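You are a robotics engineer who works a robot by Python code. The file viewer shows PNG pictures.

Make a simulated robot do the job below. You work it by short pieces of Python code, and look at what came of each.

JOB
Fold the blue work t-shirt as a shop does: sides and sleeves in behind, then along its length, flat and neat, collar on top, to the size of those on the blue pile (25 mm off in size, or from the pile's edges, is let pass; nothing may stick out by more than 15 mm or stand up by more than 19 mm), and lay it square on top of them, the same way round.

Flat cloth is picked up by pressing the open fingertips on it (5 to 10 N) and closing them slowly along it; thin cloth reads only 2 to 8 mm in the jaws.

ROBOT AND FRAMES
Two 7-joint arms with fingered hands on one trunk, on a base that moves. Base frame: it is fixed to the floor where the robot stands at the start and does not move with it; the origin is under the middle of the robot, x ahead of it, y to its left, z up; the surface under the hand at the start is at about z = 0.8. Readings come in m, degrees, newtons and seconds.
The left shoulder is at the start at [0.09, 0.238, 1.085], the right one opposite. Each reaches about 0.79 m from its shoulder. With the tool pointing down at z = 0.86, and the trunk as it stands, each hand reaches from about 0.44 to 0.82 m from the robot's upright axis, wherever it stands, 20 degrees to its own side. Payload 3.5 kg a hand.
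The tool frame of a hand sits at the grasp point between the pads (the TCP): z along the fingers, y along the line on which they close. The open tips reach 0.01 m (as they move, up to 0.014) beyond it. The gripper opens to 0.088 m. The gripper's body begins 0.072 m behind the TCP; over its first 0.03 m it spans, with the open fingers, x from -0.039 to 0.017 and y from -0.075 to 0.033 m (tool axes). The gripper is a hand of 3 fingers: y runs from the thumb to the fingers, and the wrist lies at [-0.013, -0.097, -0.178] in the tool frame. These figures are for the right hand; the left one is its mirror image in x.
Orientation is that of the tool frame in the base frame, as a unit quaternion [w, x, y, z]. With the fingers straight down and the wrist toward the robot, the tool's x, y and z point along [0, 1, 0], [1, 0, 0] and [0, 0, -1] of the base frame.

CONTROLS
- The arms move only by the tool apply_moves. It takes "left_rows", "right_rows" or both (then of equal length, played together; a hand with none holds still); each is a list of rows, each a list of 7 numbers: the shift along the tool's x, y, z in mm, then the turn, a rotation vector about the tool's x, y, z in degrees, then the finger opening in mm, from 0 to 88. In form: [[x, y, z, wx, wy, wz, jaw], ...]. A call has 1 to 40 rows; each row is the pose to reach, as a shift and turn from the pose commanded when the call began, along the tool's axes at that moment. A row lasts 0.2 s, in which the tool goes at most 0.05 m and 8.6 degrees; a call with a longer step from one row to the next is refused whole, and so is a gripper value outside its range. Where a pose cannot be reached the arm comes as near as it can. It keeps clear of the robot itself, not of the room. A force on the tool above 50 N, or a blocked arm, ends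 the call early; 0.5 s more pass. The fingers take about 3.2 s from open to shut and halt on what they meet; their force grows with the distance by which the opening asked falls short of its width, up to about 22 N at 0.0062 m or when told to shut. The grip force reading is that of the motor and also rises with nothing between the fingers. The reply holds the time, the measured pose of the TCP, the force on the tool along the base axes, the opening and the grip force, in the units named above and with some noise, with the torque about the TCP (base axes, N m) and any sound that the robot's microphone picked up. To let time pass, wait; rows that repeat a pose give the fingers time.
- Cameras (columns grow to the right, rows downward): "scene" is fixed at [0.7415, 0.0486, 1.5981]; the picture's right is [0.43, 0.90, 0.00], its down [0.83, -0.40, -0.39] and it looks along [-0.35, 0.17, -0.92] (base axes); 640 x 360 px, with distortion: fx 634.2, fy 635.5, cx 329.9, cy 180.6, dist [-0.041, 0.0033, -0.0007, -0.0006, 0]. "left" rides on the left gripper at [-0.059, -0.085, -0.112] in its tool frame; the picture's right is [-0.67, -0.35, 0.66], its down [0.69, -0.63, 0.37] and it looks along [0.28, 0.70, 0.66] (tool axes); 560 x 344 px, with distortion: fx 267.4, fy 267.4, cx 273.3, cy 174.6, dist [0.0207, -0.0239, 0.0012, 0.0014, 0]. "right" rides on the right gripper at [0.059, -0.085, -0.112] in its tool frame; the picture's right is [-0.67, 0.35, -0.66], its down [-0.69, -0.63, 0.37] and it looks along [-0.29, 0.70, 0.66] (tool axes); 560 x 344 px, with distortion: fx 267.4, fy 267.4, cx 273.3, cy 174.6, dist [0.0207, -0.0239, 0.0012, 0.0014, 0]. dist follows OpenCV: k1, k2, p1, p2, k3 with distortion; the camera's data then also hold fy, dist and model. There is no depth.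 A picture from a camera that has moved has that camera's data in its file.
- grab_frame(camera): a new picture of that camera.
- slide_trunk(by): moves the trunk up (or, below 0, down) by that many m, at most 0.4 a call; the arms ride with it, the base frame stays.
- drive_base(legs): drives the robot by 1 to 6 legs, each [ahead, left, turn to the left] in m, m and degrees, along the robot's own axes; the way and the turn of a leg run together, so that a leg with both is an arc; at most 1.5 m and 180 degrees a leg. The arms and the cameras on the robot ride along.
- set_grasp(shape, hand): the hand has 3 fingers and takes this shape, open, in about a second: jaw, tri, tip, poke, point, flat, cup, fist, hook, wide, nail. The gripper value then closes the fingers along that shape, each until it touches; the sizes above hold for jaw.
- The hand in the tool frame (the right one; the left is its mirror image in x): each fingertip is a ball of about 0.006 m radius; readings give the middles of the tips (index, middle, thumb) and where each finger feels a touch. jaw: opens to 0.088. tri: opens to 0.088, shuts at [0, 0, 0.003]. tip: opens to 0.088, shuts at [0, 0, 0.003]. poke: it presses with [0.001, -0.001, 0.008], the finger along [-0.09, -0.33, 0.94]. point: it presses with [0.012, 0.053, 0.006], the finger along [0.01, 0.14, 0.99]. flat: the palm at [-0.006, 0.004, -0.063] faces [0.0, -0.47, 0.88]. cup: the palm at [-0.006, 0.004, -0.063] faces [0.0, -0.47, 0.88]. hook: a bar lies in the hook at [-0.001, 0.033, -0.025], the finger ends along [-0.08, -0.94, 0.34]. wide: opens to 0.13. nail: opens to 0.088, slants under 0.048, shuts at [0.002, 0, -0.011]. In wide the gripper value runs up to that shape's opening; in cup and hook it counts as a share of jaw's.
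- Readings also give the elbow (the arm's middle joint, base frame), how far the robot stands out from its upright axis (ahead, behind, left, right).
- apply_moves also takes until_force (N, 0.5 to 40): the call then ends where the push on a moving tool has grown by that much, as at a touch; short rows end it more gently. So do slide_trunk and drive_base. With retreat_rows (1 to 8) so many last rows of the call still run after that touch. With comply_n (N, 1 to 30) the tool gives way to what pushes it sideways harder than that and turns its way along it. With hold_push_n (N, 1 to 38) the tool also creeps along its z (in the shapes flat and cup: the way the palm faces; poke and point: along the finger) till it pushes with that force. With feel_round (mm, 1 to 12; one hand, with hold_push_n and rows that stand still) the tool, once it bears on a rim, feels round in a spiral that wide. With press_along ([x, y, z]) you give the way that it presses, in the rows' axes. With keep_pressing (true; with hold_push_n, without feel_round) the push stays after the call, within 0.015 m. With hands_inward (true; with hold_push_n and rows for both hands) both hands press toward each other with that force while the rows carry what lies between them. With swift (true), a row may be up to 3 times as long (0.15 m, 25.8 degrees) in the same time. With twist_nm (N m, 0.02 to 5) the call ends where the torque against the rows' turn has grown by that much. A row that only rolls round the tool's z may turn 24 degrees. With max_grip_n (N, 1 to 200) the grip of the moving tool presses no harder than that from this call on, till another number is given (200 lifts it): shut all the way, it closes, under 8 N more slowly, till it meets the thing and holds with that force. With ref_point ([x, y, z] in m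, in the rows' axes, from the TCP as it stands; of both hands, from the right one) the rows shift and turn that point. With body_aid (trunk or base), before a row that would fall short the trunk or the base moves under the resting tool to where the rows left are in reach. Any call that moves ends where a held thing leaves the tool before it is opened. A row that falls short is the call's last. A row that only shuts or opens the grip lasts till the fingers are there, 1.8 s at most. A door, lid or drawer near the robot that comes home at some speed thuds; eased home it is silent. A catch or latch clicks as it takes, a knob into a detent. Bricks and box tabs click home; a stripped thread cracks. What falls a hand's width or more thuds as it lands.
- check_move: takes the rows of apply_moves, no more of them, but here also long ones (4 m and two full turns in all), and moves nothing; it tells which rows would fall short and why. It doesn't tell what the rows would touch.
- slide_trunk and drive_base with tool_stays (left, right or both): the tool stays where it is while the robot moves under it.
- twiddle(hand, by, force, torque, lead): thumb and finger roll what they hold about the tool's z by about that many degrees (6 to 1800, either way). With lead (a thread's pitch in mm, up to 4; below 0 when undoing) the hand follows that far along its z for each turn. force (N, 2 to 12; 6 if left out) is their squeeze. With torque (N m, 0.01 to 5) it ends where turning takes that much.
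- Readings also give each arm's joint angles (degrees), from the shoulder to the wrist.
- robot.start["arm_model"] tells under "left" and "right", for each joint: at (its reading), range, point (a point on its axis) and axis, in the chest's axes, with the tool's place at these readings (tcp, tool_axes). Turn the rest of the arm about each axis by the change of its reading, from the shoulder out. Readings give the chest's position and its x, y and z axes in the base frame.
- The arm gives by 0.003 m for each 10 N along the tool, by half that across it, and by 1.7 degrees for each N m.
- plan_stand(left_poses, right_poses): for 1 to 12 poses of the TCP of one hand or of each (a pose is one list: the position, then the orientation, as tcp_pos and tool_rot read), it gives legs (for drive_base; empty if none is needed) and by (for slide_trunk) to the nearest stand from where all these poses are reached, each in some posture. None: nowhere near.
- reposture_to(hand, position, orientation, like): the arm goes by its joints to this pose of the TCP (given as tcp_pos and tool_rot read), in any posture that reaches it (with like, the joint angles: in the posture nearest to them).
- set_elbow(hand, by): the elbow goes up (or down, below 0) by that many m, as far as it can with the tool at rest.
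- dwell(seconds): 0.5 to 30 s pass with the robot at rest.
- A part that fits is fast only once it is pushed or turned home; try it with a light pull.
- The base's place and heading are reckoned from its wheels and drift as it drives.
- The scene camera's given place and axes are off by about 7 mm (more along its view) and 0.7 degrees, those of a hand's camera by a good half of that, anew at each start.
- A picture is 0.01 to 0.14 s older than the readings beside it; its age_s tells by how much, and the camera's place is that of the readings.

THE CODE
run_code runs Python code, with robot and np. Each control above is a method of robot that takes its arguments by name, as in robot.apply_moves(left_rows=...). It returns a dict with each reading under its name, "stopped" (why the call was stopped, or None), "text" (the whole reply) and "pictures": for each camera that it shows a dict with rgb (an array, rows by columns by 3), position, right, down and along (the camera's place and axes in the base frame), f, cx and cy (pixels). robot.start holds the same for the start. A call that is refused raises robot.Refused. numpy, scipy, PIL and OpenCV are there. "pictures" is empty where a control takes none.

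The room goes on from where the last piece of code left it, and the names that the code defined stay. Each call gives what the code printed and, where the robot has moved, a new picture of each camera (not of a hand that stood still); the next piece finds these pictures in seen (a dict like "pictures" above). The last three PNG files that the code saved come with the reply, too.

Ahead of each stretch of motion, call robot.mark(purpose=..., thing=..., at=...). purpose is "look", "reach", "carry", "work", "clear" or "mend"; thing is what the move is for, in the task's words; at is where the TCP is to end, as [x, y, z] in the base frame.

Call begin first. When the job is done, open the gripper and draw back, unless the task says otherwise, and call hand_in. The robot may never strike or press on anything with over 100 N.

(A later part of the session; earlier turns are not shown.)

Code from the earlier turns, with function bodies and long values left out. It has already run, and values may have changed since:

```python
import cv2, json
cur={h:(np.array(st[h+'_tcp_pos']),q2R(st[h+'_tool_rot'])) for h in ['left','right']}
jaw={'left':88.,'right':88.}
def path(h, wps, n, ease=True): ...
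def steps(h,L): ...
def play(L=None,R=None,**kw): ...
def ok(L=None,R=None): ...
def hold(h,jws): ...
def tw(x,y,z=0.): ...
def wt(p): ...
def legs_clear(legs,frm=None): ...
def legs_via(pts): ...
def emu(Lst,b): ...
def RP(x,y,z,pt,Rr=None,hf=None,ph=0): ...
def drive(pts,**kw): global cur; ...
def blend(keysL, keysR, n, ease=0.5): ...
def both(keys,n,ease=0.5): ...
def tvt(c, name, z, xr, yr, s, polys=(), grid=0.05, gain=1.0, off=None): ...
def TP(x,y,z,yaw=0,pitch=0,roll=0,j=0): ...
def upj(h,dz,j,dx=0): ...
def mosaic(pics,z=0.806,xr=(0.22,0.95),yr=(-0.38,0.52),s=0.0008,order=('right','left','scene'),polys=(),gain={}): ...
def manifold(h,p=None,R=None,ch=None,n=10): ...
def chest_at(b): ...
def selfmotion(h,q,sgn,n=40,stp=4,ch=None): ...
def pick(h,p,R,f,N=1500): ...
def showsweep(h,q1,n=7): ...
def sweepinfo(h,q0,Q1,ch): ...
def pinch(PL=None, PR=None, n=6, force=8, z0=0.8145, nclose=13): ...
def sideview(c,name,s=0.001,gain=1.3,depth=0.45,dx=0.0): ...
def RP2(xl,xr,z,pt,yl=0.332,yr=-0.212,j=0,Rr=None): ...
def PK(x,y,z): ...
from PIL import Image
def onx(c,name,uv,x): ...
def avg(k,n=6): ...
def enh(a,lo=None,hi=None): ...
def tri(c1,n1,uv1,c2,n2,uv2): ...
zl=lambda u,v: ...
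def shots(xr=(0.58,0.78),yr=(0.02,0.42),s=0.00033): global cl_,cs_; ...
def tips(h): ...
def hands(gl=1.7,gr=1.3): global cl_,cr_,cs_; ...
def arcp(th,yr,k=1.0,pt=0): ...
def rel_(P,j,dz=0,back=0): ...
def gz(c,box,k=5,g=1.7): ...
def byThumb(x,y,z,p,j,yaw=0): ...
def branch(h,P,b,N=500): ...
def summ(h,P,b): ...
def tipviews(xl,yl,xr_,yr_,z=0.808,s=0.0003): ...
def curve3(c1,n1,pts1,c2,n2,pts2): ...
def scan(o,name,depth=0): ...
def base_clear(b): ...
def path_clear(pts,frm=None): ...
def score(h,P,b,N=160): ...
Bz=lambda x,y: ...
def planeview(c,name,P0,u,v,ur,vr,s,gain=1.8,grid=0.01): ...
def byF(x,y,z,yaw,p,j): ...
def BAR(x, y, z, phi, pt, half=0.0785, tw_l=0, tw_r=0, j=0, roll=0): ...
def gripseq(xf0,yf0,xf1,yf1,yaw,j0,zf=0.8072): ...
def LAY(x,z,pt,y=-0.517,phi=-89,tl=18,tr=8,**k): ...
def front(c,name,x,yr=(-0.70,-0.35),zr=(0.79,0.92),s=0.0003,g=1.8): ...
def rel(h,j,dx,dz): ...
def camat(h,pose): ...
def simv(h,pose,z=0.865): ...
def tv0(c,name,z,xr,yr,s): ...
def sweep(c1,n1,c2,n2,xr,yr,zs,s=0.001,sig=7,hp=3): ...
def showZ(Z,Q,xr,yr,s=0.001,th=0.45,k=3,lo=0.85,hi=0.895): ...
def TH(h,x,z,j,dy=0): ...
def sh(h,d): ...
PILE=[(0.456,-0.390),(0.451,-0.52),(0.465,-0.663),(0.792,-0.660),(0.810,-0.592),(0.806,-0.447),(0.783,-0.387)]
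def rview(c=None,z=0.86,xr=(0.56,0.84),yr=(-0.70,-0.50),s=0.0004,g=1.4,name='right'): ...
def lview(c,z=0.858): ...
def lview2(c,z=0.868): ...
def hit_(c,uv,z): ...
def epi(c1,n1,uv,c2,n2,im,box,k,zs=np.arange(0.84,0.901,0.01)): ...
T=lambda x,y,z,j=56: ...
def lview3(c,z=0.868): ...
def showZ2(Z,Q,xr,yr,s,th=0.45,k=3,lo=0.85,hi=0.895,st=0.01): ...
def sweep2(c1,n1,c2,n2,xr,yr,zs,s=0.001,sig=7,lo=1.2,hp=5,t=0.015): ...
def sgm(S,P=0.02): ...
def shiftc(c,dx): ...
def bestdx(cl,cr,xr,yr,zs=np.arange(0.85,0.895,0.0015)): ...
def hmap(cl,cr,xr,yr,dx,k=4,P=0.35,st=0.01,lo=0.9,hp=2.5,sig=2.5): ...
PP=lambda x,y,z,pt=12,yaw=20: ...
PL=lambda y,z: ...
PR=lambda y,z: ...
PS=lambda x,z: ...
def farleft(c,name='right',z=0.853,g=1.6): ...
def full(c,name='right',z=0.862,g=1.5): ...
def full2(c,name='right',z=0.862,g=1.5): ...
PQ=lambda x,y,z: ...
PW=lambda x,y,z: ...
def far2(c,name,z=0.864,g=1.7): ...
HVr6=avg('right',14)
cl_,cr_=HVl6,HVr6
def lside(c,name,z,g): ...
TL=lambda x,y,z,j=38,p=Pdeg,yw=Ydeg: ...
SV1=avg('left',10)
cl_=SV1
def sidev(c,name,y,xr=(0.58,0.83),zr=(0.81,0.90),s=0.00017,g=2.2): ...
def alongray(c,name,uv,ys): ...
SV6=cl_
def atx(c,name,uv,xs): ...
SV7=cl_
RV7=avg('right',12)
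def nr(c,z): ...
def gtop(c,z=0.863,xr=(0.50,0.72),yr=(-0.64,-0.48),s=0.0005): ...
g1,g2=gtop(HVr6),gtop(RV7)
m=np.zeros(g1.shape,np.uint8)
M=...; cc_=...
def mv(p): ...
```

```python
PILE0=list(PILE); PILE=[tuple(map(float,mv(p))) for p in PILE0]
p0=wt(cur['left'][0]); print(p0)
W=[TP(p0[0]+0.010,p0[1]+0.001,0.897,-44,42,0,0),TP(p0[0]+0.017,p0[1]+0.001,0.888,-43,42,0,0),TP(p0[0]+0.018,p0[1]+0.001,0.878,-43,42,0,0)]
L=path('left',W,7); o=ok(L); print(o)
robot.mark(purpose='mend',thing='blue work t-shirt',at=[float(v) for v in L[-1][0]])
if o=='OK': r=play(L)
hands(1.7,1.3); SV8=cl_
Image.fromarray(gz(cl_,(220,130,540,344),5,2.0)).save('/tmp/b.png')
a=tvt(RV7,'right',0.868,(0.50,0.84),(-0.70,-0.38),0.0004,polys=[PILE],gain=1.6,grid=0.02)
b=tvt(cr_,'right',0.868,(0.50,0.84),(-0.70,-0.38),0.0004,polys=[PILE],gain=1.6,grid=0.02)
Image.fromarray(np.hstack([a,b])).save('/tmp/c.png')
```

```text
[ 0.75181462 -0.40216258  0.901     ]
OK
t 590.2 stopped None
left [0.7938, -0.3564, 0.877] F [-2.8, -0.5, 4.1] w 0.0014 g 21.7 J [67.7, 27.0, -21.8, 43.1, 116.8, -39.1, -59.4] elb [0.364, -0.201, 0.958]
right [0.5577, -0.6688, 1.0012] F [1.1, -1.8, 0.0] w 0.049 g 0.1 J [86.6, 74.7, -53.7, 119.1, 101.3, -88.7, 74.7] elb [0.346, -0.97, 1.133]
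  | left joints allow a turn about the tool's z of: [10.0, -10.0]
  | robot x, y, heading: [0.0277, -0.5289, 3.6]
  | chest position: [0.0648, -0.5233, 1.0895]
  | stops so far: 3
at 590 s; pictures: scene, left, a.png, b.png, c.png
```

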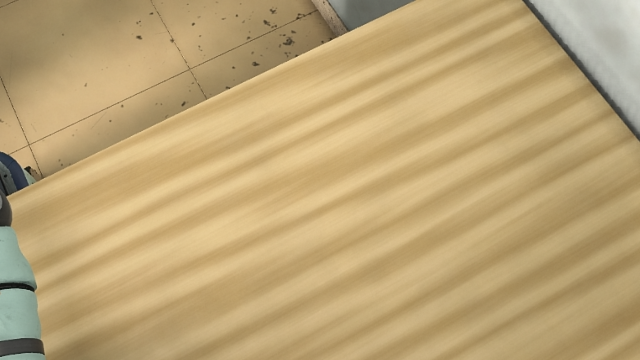

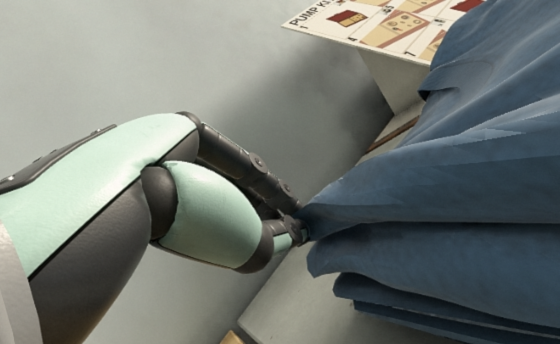

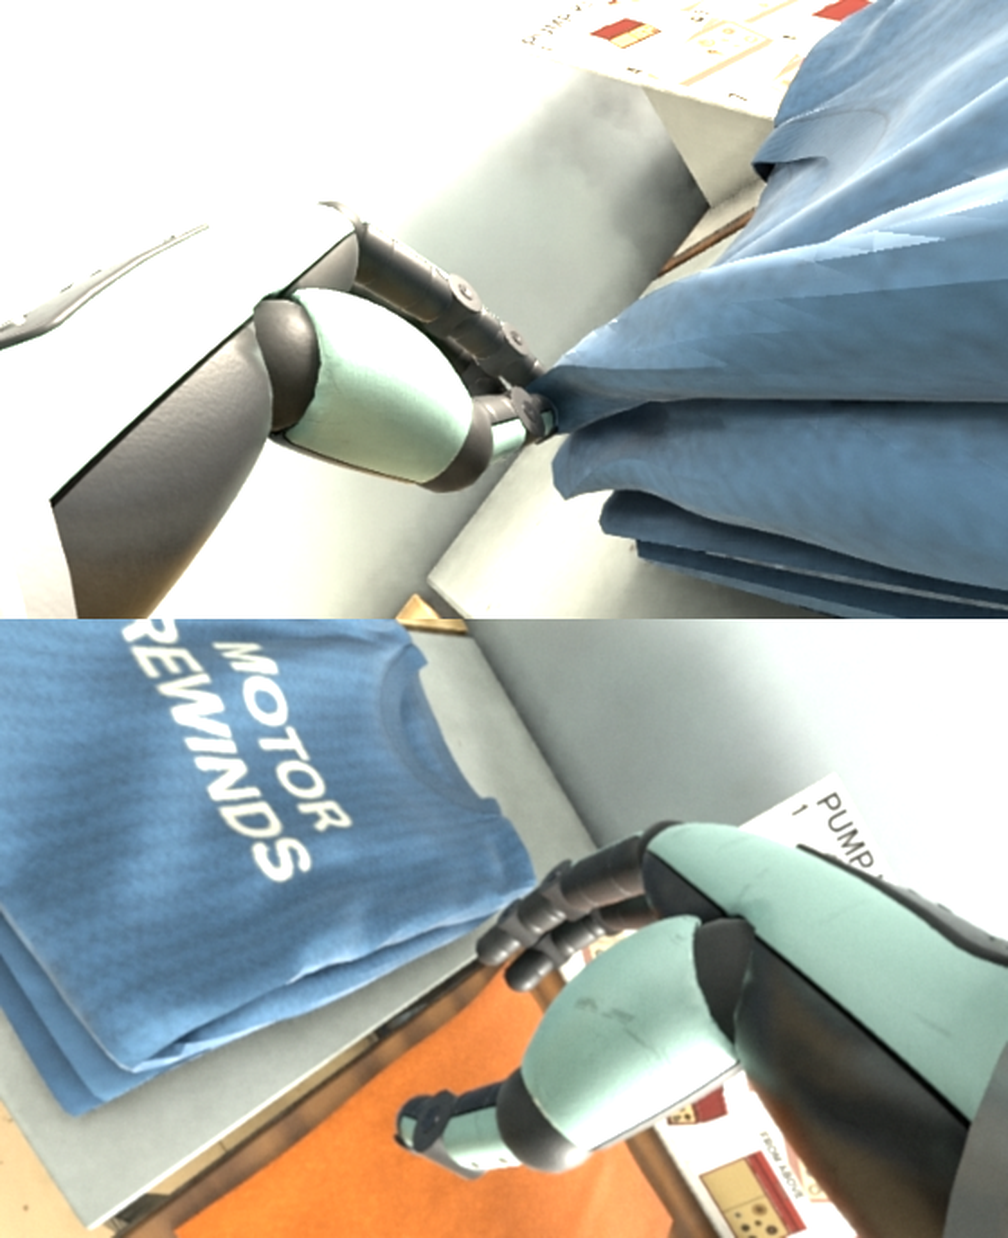

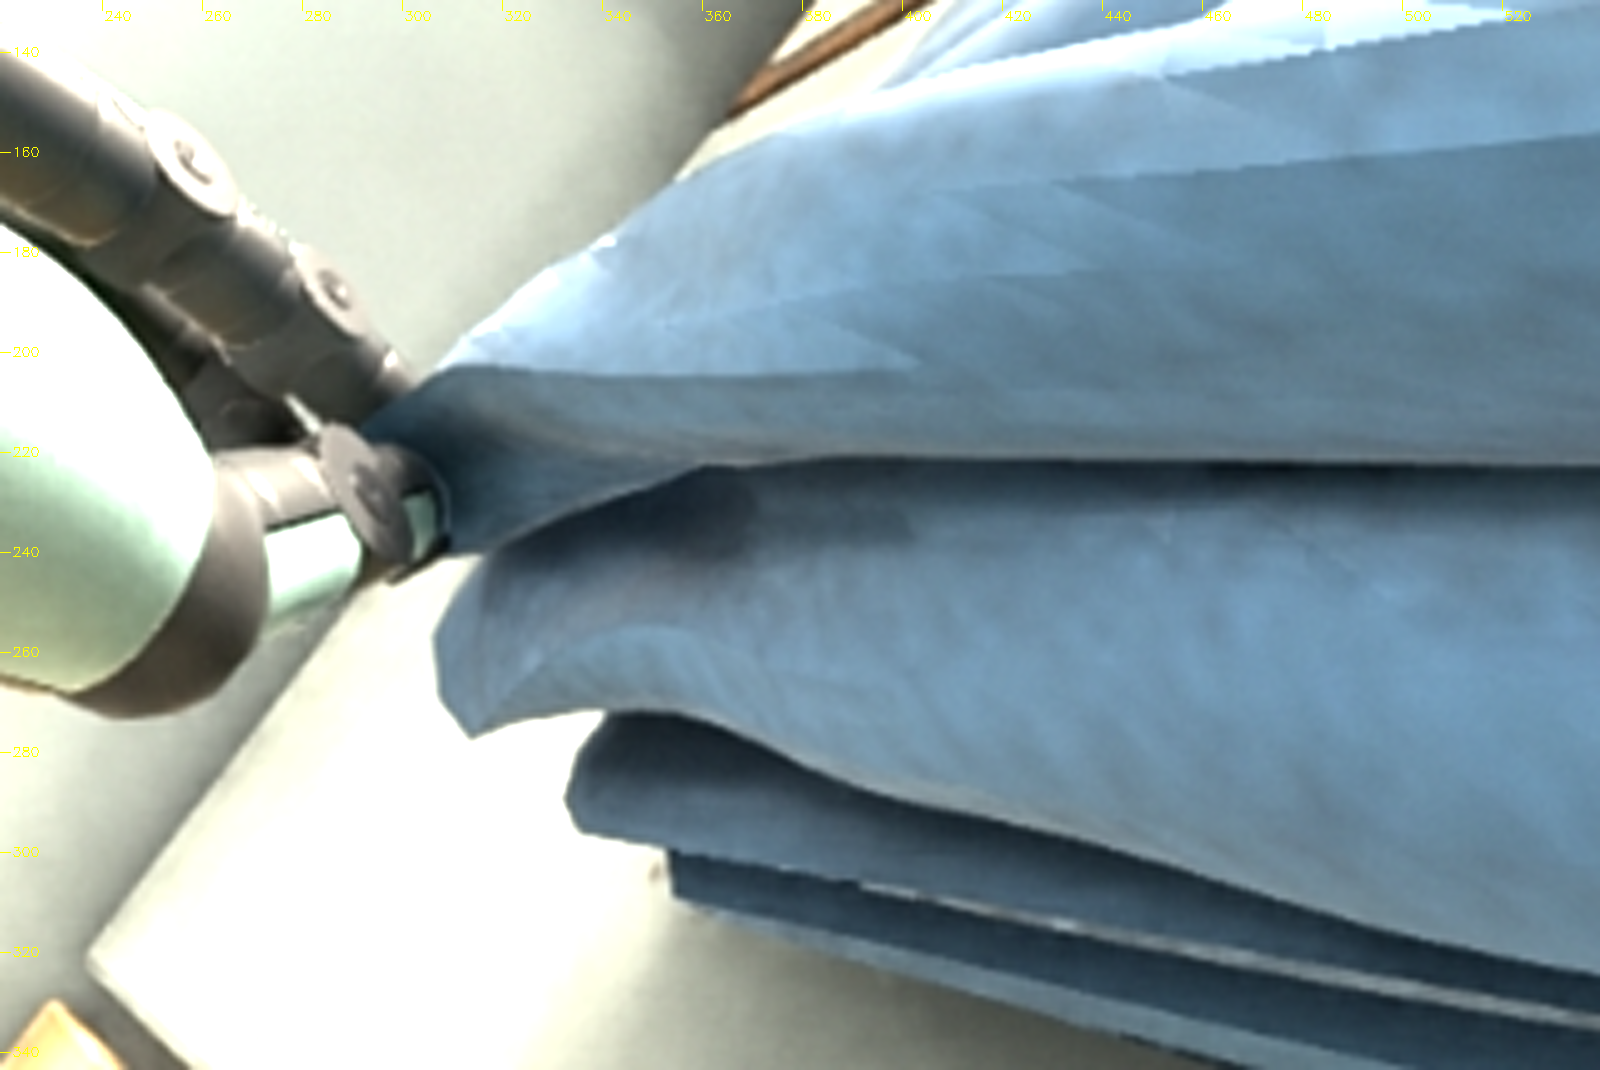

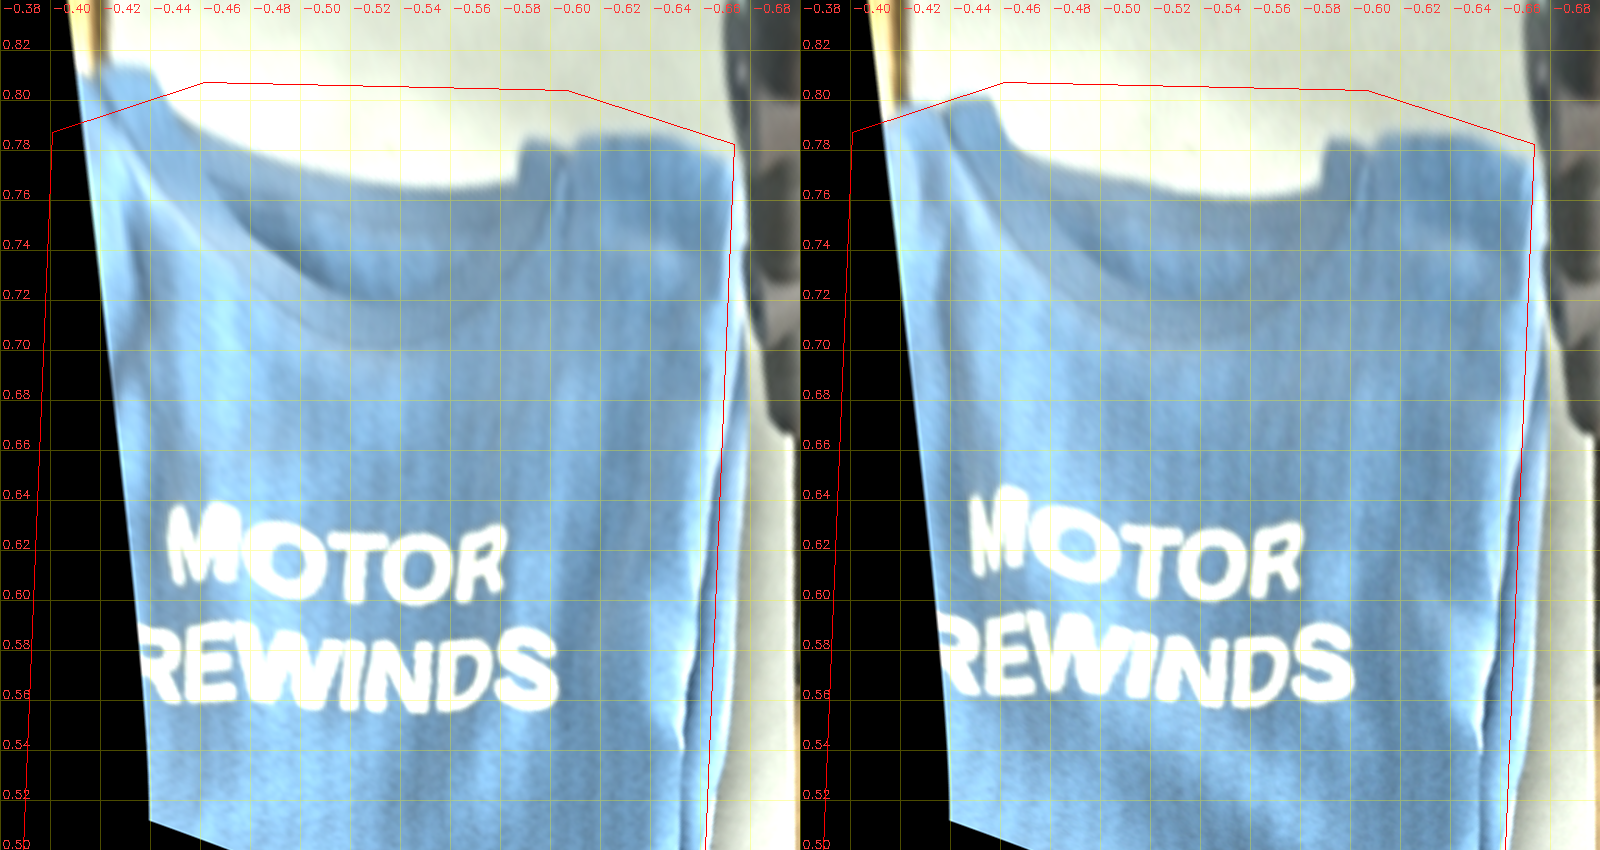

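```python
print(atx(SV8,'left',(313,277),(0.78,0.79,0.80,0.81)), atx(SV8,'left',(334,290),(0.77,0.78,0.79)))
yw=-43
p0=wt(cur['left'][0])
L=[TP(p0[0],p0[1]+0.002,0.874,yw,42,0,0)]
th=wt(L[-1][0]+L[-1][1]@np.array([0,-0.0065,0.003])); print(th)
seq=[(0,0,0,7),(0,0,0,13),(0,0.001,0,19),(-0.001,0.005,0,24),(-0.003,0.013,-0.001,29),(-0.008,0.024,0.0,34),(-0.016,0.035,0.004,38)]
L+=[byThumb(th[0]+a,th[1]+b,th[2]+c_,42,j,yw) for a,b,c_,j in seq]
sv=(cur['left'],jaw['left']); cur['left']=(L[-1][0],L[-1][1]); jaw['left']=38
Bp=TP(0.665,-0.345,0.975,-22,4,0,20)
L2=path('left',[TP(0.73,-0.355,0.925,-37,30,0,32),Bp],11)
cur['left'],jaw['left']=sv
o=ok(L+L2); print(o,steps('left',L+L2))
robot.mark(purpose='clear',thing='blue work t-shirt',at=[float(v) for v in Bp[0]])
if o=='OK': r=play(L+L2)
hands(1.7,1.3); LV9=avg('left',14); RV9=avg('right',14); cl_,cr_=LV9,RV9
a=tvt(LV9,'left',0.86,(0.56,0.84),(-0.62,-0.34),0.0003,polys=[PILE],gain=1.7,grid=0.02)
Image.fromarray(a).save('/tmp/b.png')
dx=bestdx(LV9,RV9,(0.62,0.74),(-0.56,-0.45)); print(dx)
im,Z,Q=hmap(LV9,RV9,(0.58,0.82),(-0.62,-0.38),dx,k=4,lo=1.1,hp=3,sig=3)
Image.fromarray(im).save('/tmp/c.png')
```

```text
[(0.78, -0.391, 0.846), (0.79, -0.394, 0.842), (0.8, -0.397, 0.838), (0.81, -0.4, 0.834)] [(0.77, -0.391, 0.837), (0.78, -0.394, 0.832), (0.79, -0.397, 0.827)]
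[ 0.76774997 -0.39723727  0.86742122]
OK (np.float64(0.014920513287319177), np.float64(5.157898630235959))
t 595.0 stopped None
left [0.6858, -0.3074, 0.9739] F [-0.6, -1.6, 3.3] w 0.019 g 0.1 J [87.7, 58.0, -58.1, 83.3, 92.6, -72.0, 44.4] elb [0.347, -0.101, 1.101]
right [0.5577, -0.6686, 1.0012] F [0.9, -1.9, -0.2] w 0.049 g 0.1 J [86.5, 74.6, -53.7, 119.1, 101.2, -88.6, 74.6] elb [0.346, -0.97, 1.133]
  | left joints allow a turn about the tool's z of: [70.0, -120.0]
  | robot x, y, heading: [0.0277, -0.5289, 3.6]
  | chest position: [0.0645, -0.5231, 1.0897]
  | stops so far: 3
[0.544 0.597 0.66  0.647 0.578 0.536 0.521 0.506 0.498 0.504 0.511]
-0.003
at 595 s; pictures: scene, left, a.png, b.png, c.png
```

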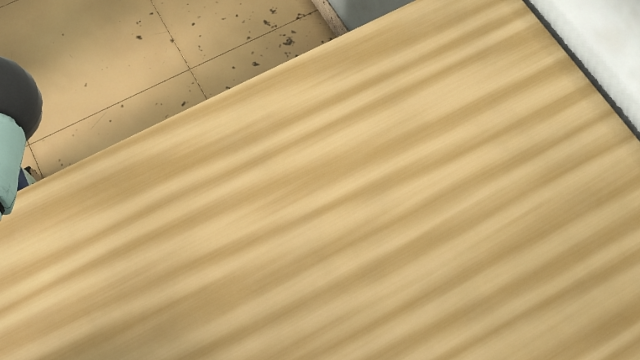

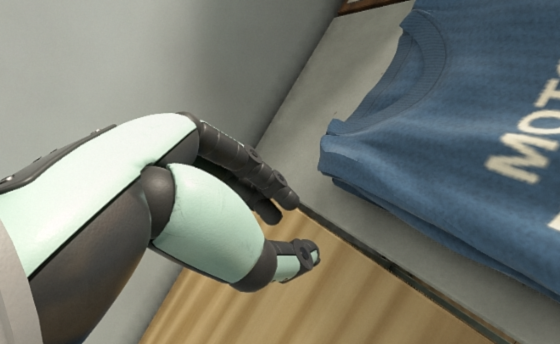

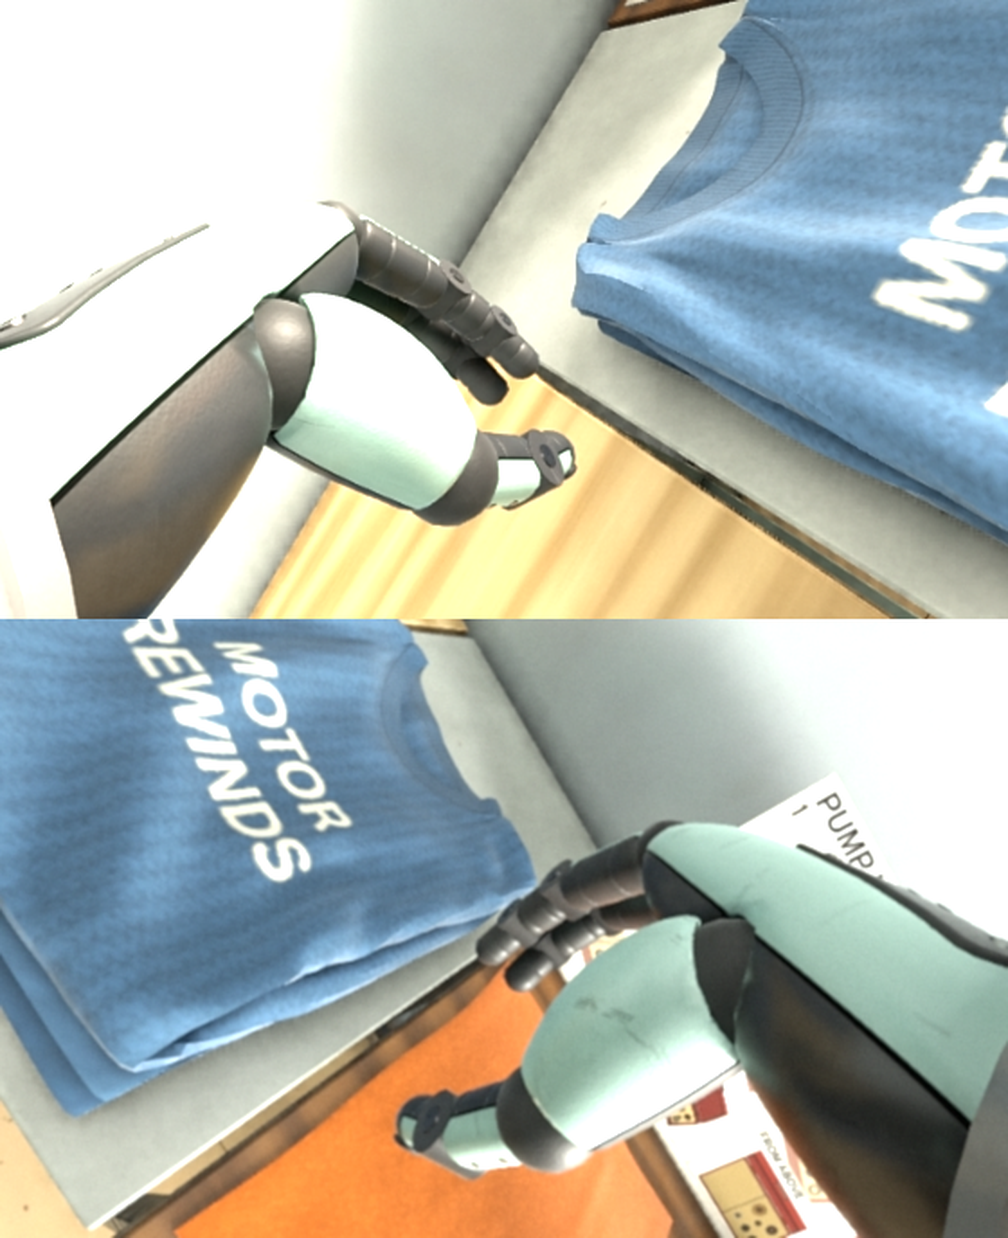

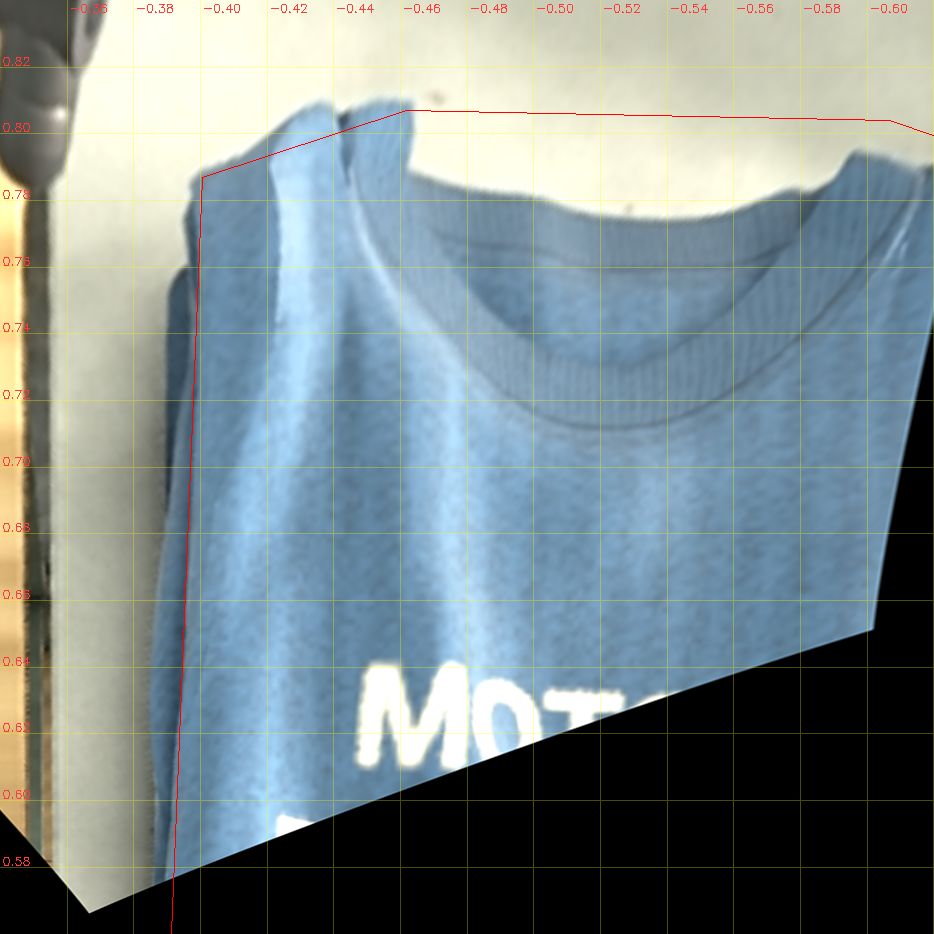

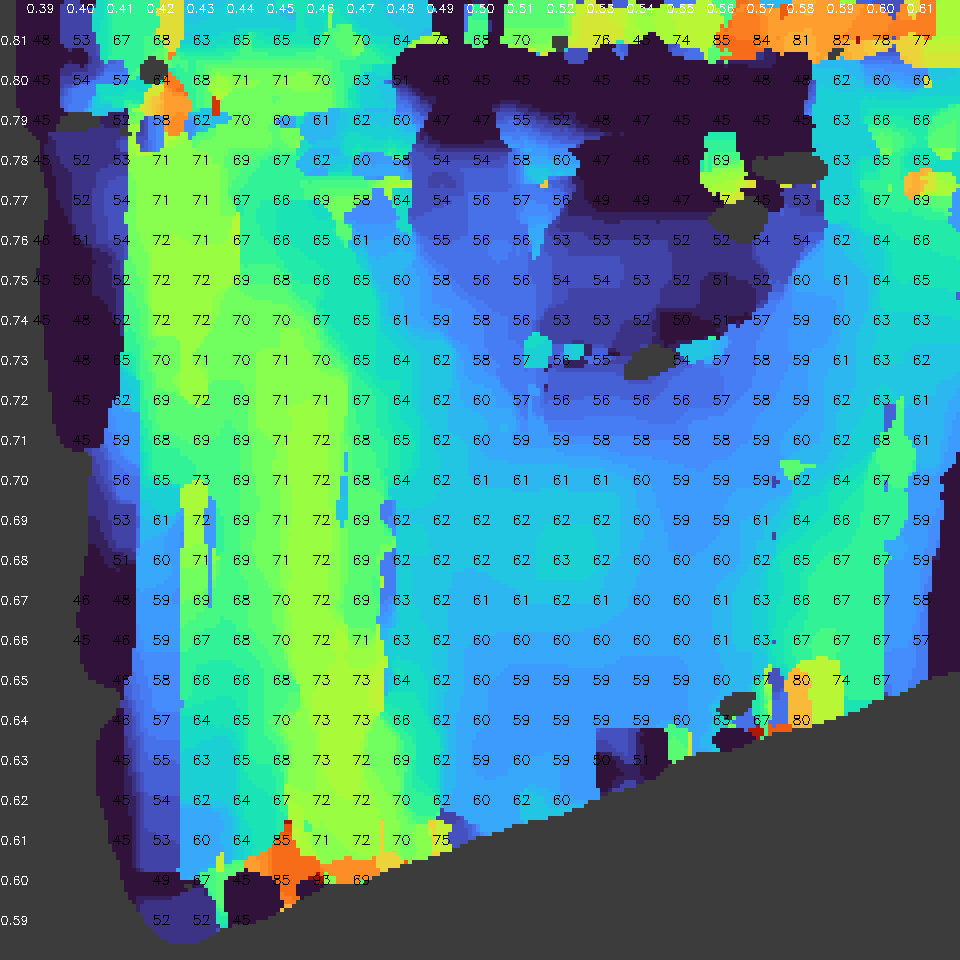

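```python
A=TP(0.475,-0.345,1.05,-19,0,0,80); B=TP(0.475,-0.712,1.05,19,0,0,80)
L=path('left',[A],13); R=path('right',[B],13)
o=ok(L,R); print(o,steps('left',L))
robot.mark(purpose='clear',thing='blue work t-shirt',at=[float(v) for v in A[0]])
if o=='OK': r=play(L,R)
hands(); HVl7=avg('left',16); HVr7=avg('right',16); cl_,cr_=HVl7,HVr7
Image.fromarray(np.hstack([full2(cl_,'left',g=1.6),full2(cr_)])).save('/tmp/c.png')
dx=bestdx(cl_,cr_,(0.52,0.72),(-0.60,-0.45)); print(dx)
im,Z8,Q8=hmap(cl_,cr_,(0.45,0.82),(-0.69,-0.36),dx,k=4,lo=1.1,hp=3,sig=3)
Image.fromarray(im).save('/tmp/b.png')
```

```text
OK (np.float64(0.019617812123518805), np.float64(0.48016516079168814))
t 598.1 stopped None
left [0.4959, -0.3189, 1.0486] F [-0.2, -0.3, 4.1] w 0.0799 g 0.1 J [96.9, 81.5, -57.0, 125.3, 109.7, -89.2, 78.1] elb [0.261, -0.0359, 1.175]
right [0.5163, -0.6841, 1.0482] F [0.2, -0.8, 0.1] w 0.0806 g 0.0 J [91.0, 82.8, -50.4, 126.0, 110.4, -91.1, 77.2] elb [0.314, -0.99, 1.163]
  | left joints allow a turn about the tool's z of: [90.0, -110.0]
  | right joints allow a turn about the tool's z of: [110.0, -90.0]
  | robot x, y, heading: [0.0277, -0.5289, 3.6]
  | chest position: [0.0636, -0.523, 1.0898]
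  | stops so far: 3
[0.557 0.611 0.691 0.747 0.721 0.657 0.599 0.564 0.55  0.537 0.517]
-0.002
at 598 s; pictures: scene, right, left, a.png, c.png, b.png
```

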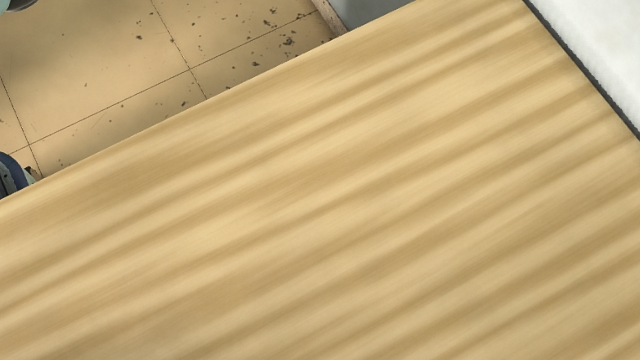

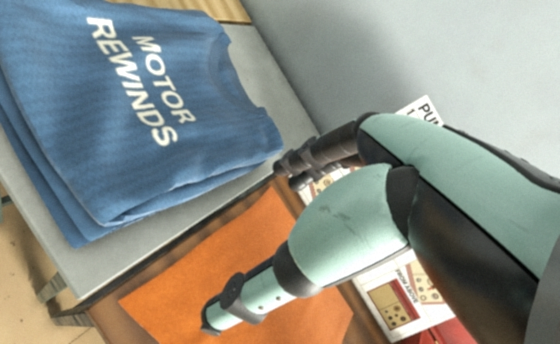

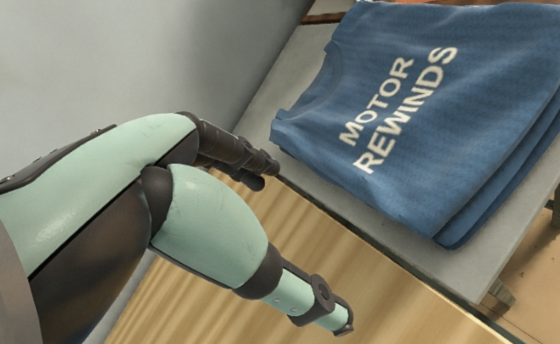

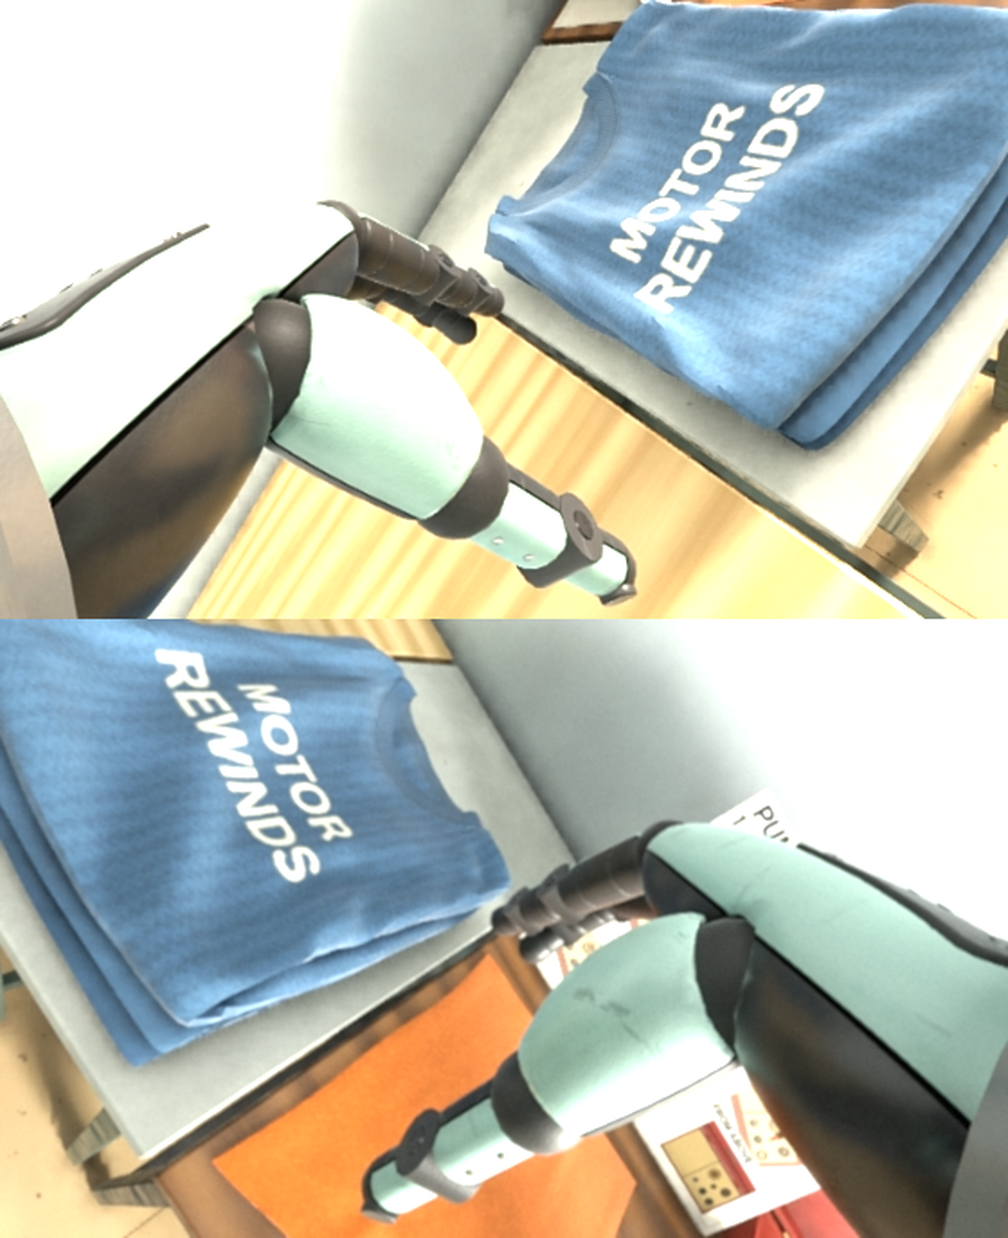

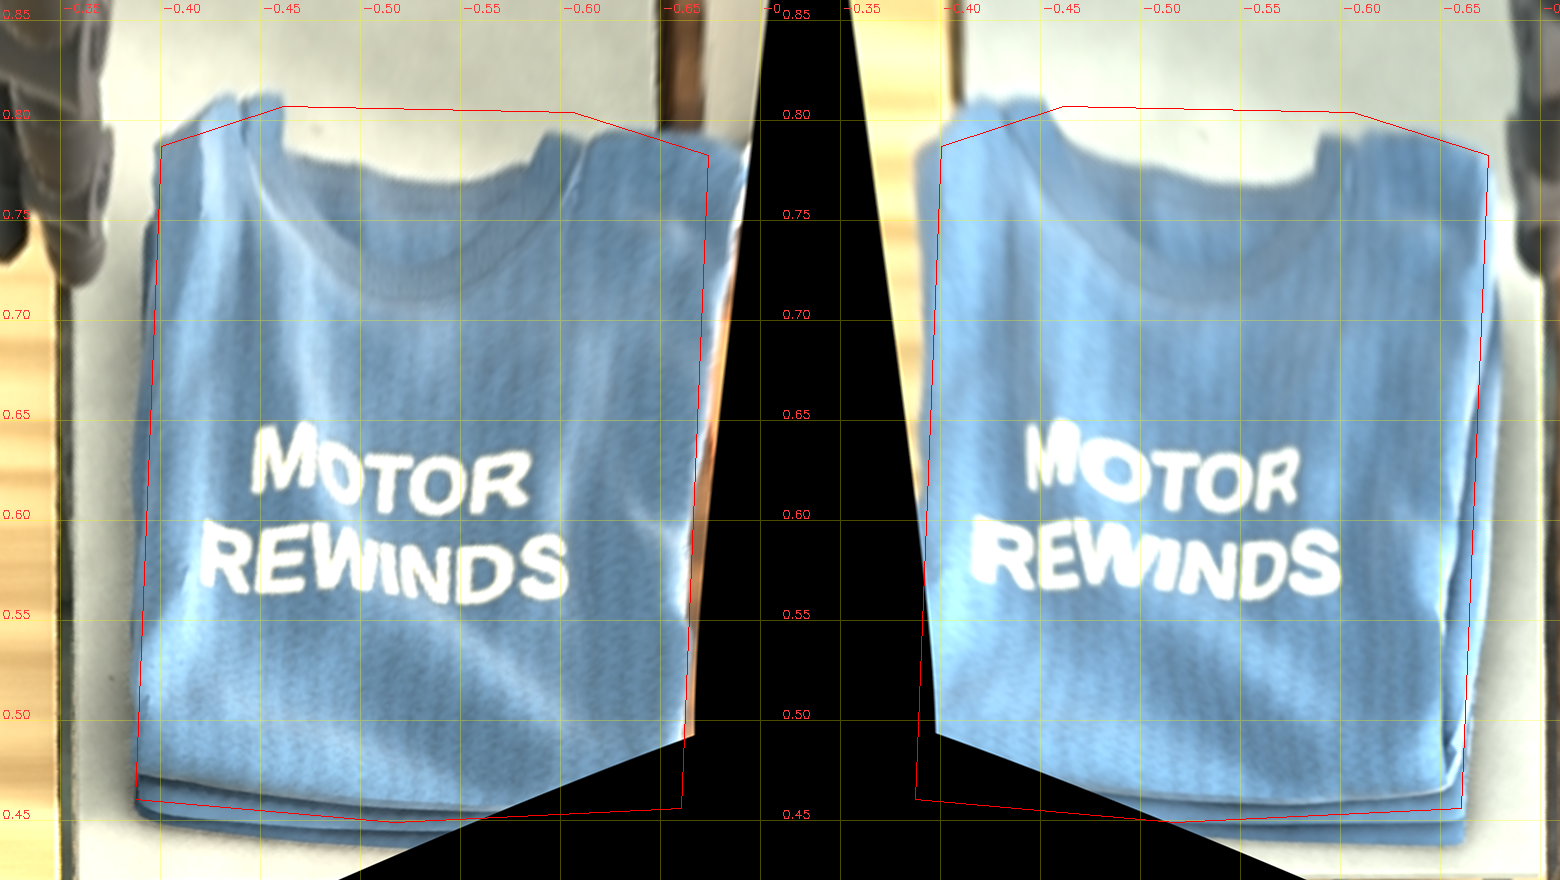

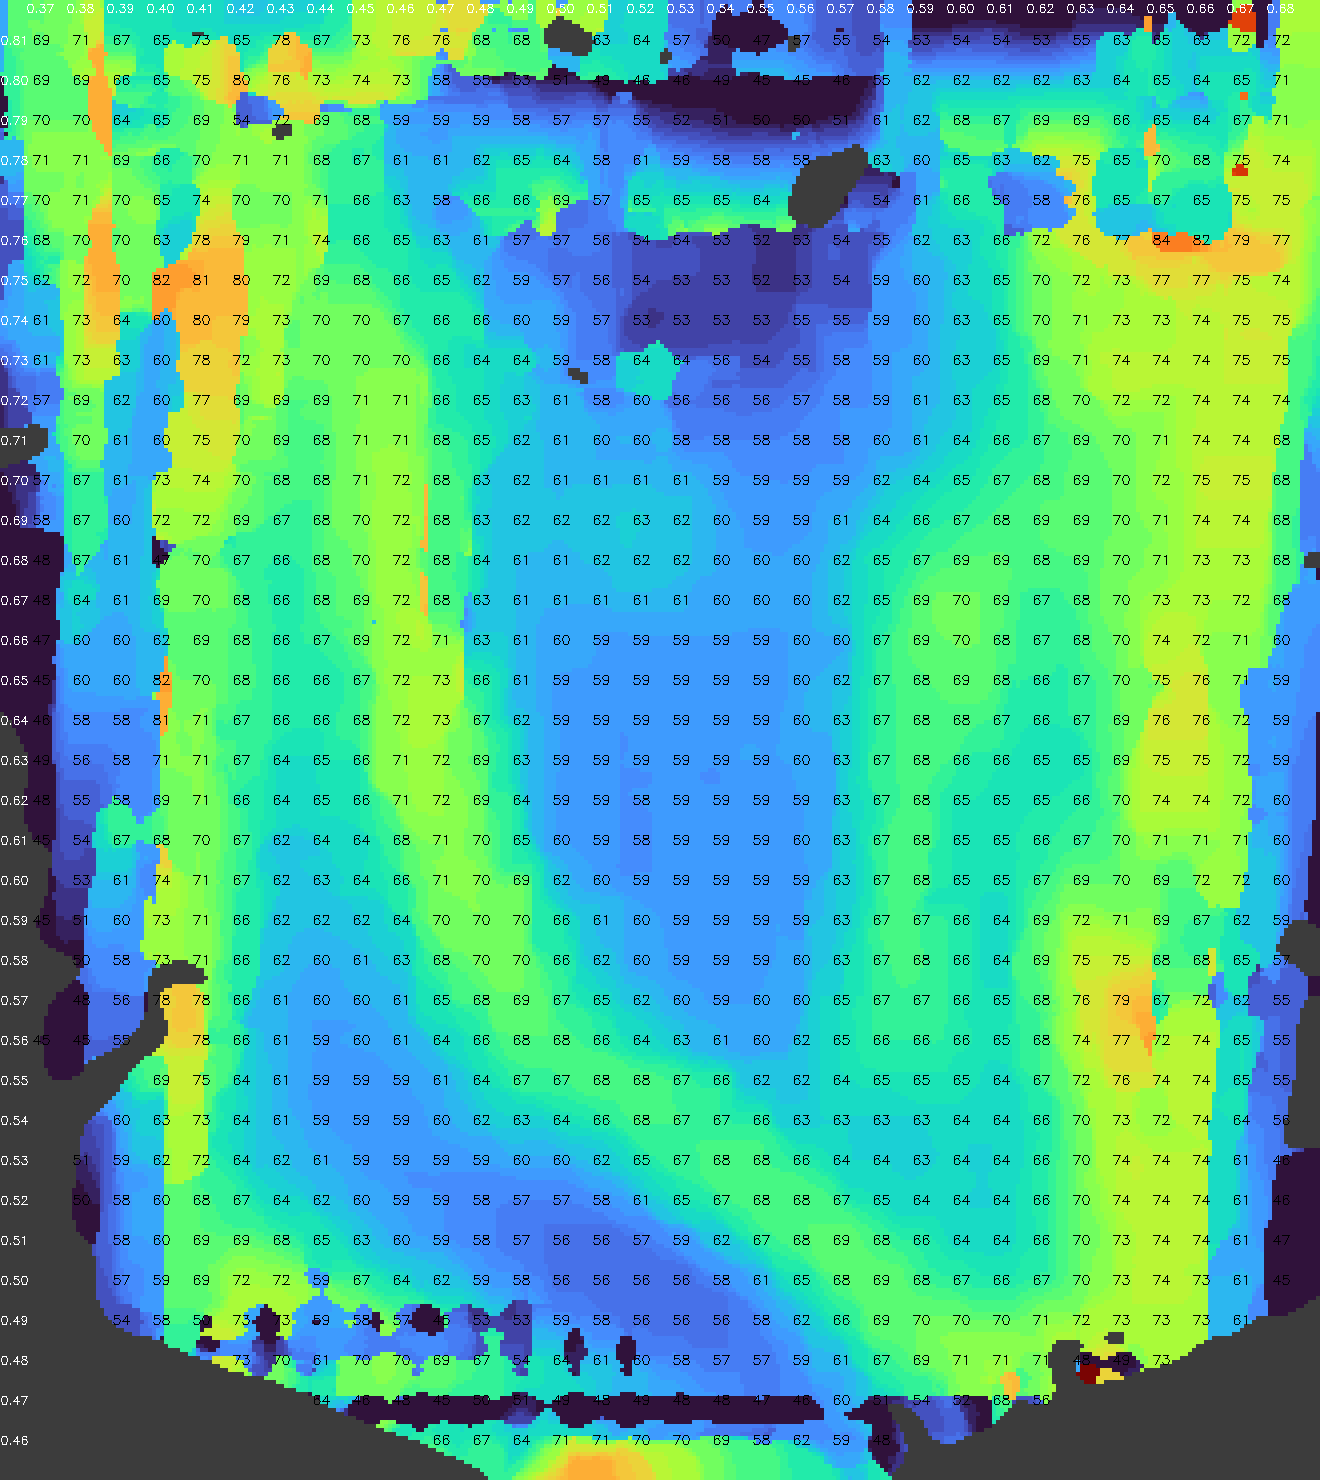

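```python
ims=[]
for c in (SV1,SV7,SV8):
    ims.append(sidev(c,'left',-0.660,xr=(0.52,0.84),zr=(0.855,0.90),s=0.0002,g=1.6))
ims.append(sidev(HVl7,'left',-0.668,xr=(0.52,0.84),zr=(0.855,0.90),s=0.0002,g=1.6))
ims.append(sidev(HVr7,'right',-0.408,xr=(0.52,0.84),zr=(0.855,0.90),s=0.0002,g=1.4))
Image.fromarray(np.vstack(ims)).save('/tmp/a.png')
xs=0.82-0.001*np.arange(Z8.shape[0]); ys=-0.36-0.001*np.arange(Z8.shape[1])
X,Y=np.meshgrid(xs,ys,indexing='ij')
m=(X>0.495)&(X<0.755)&(Y<-0.405)&(Y>-0.655)&(Q8>0.3)
print(np.percentile(Z8[m],[5,25,50,75,90,99]))
```

```text
[0.857 0.861 0.865 0.869 0.872 0.878]
at 598 s; pictures: a.png
```

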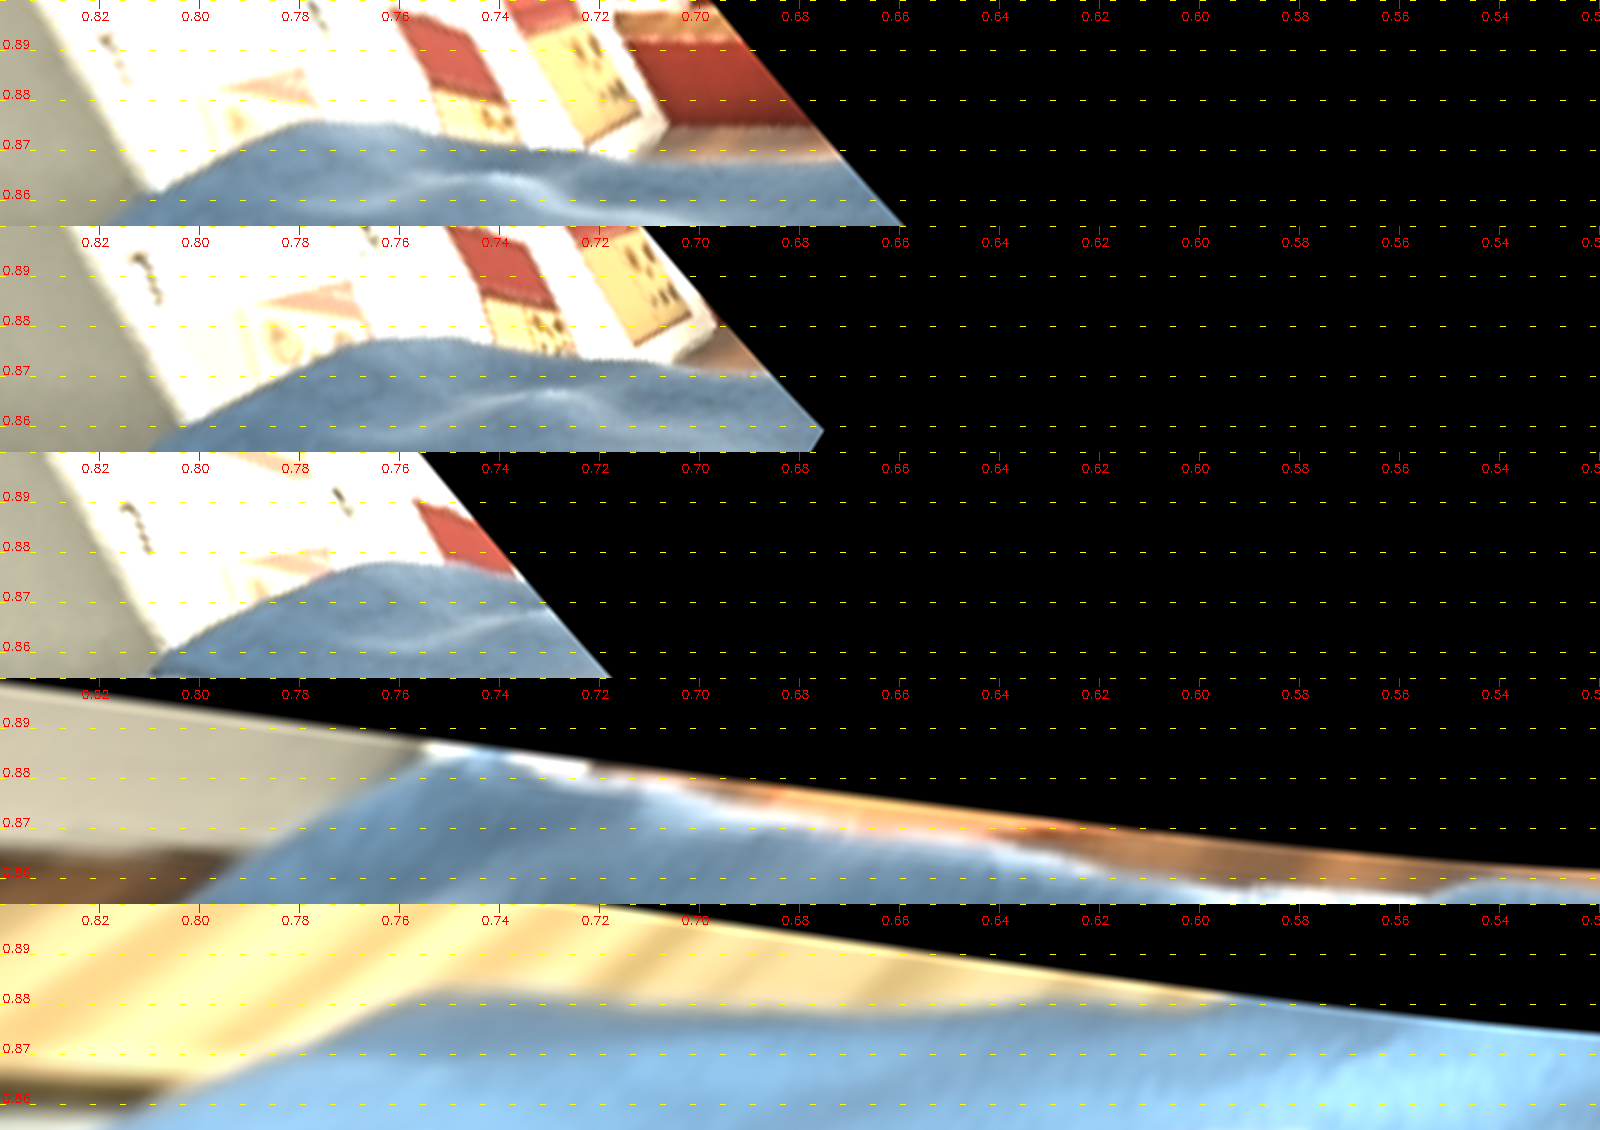

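Request:
hand_in()

```text
Handed in.
```

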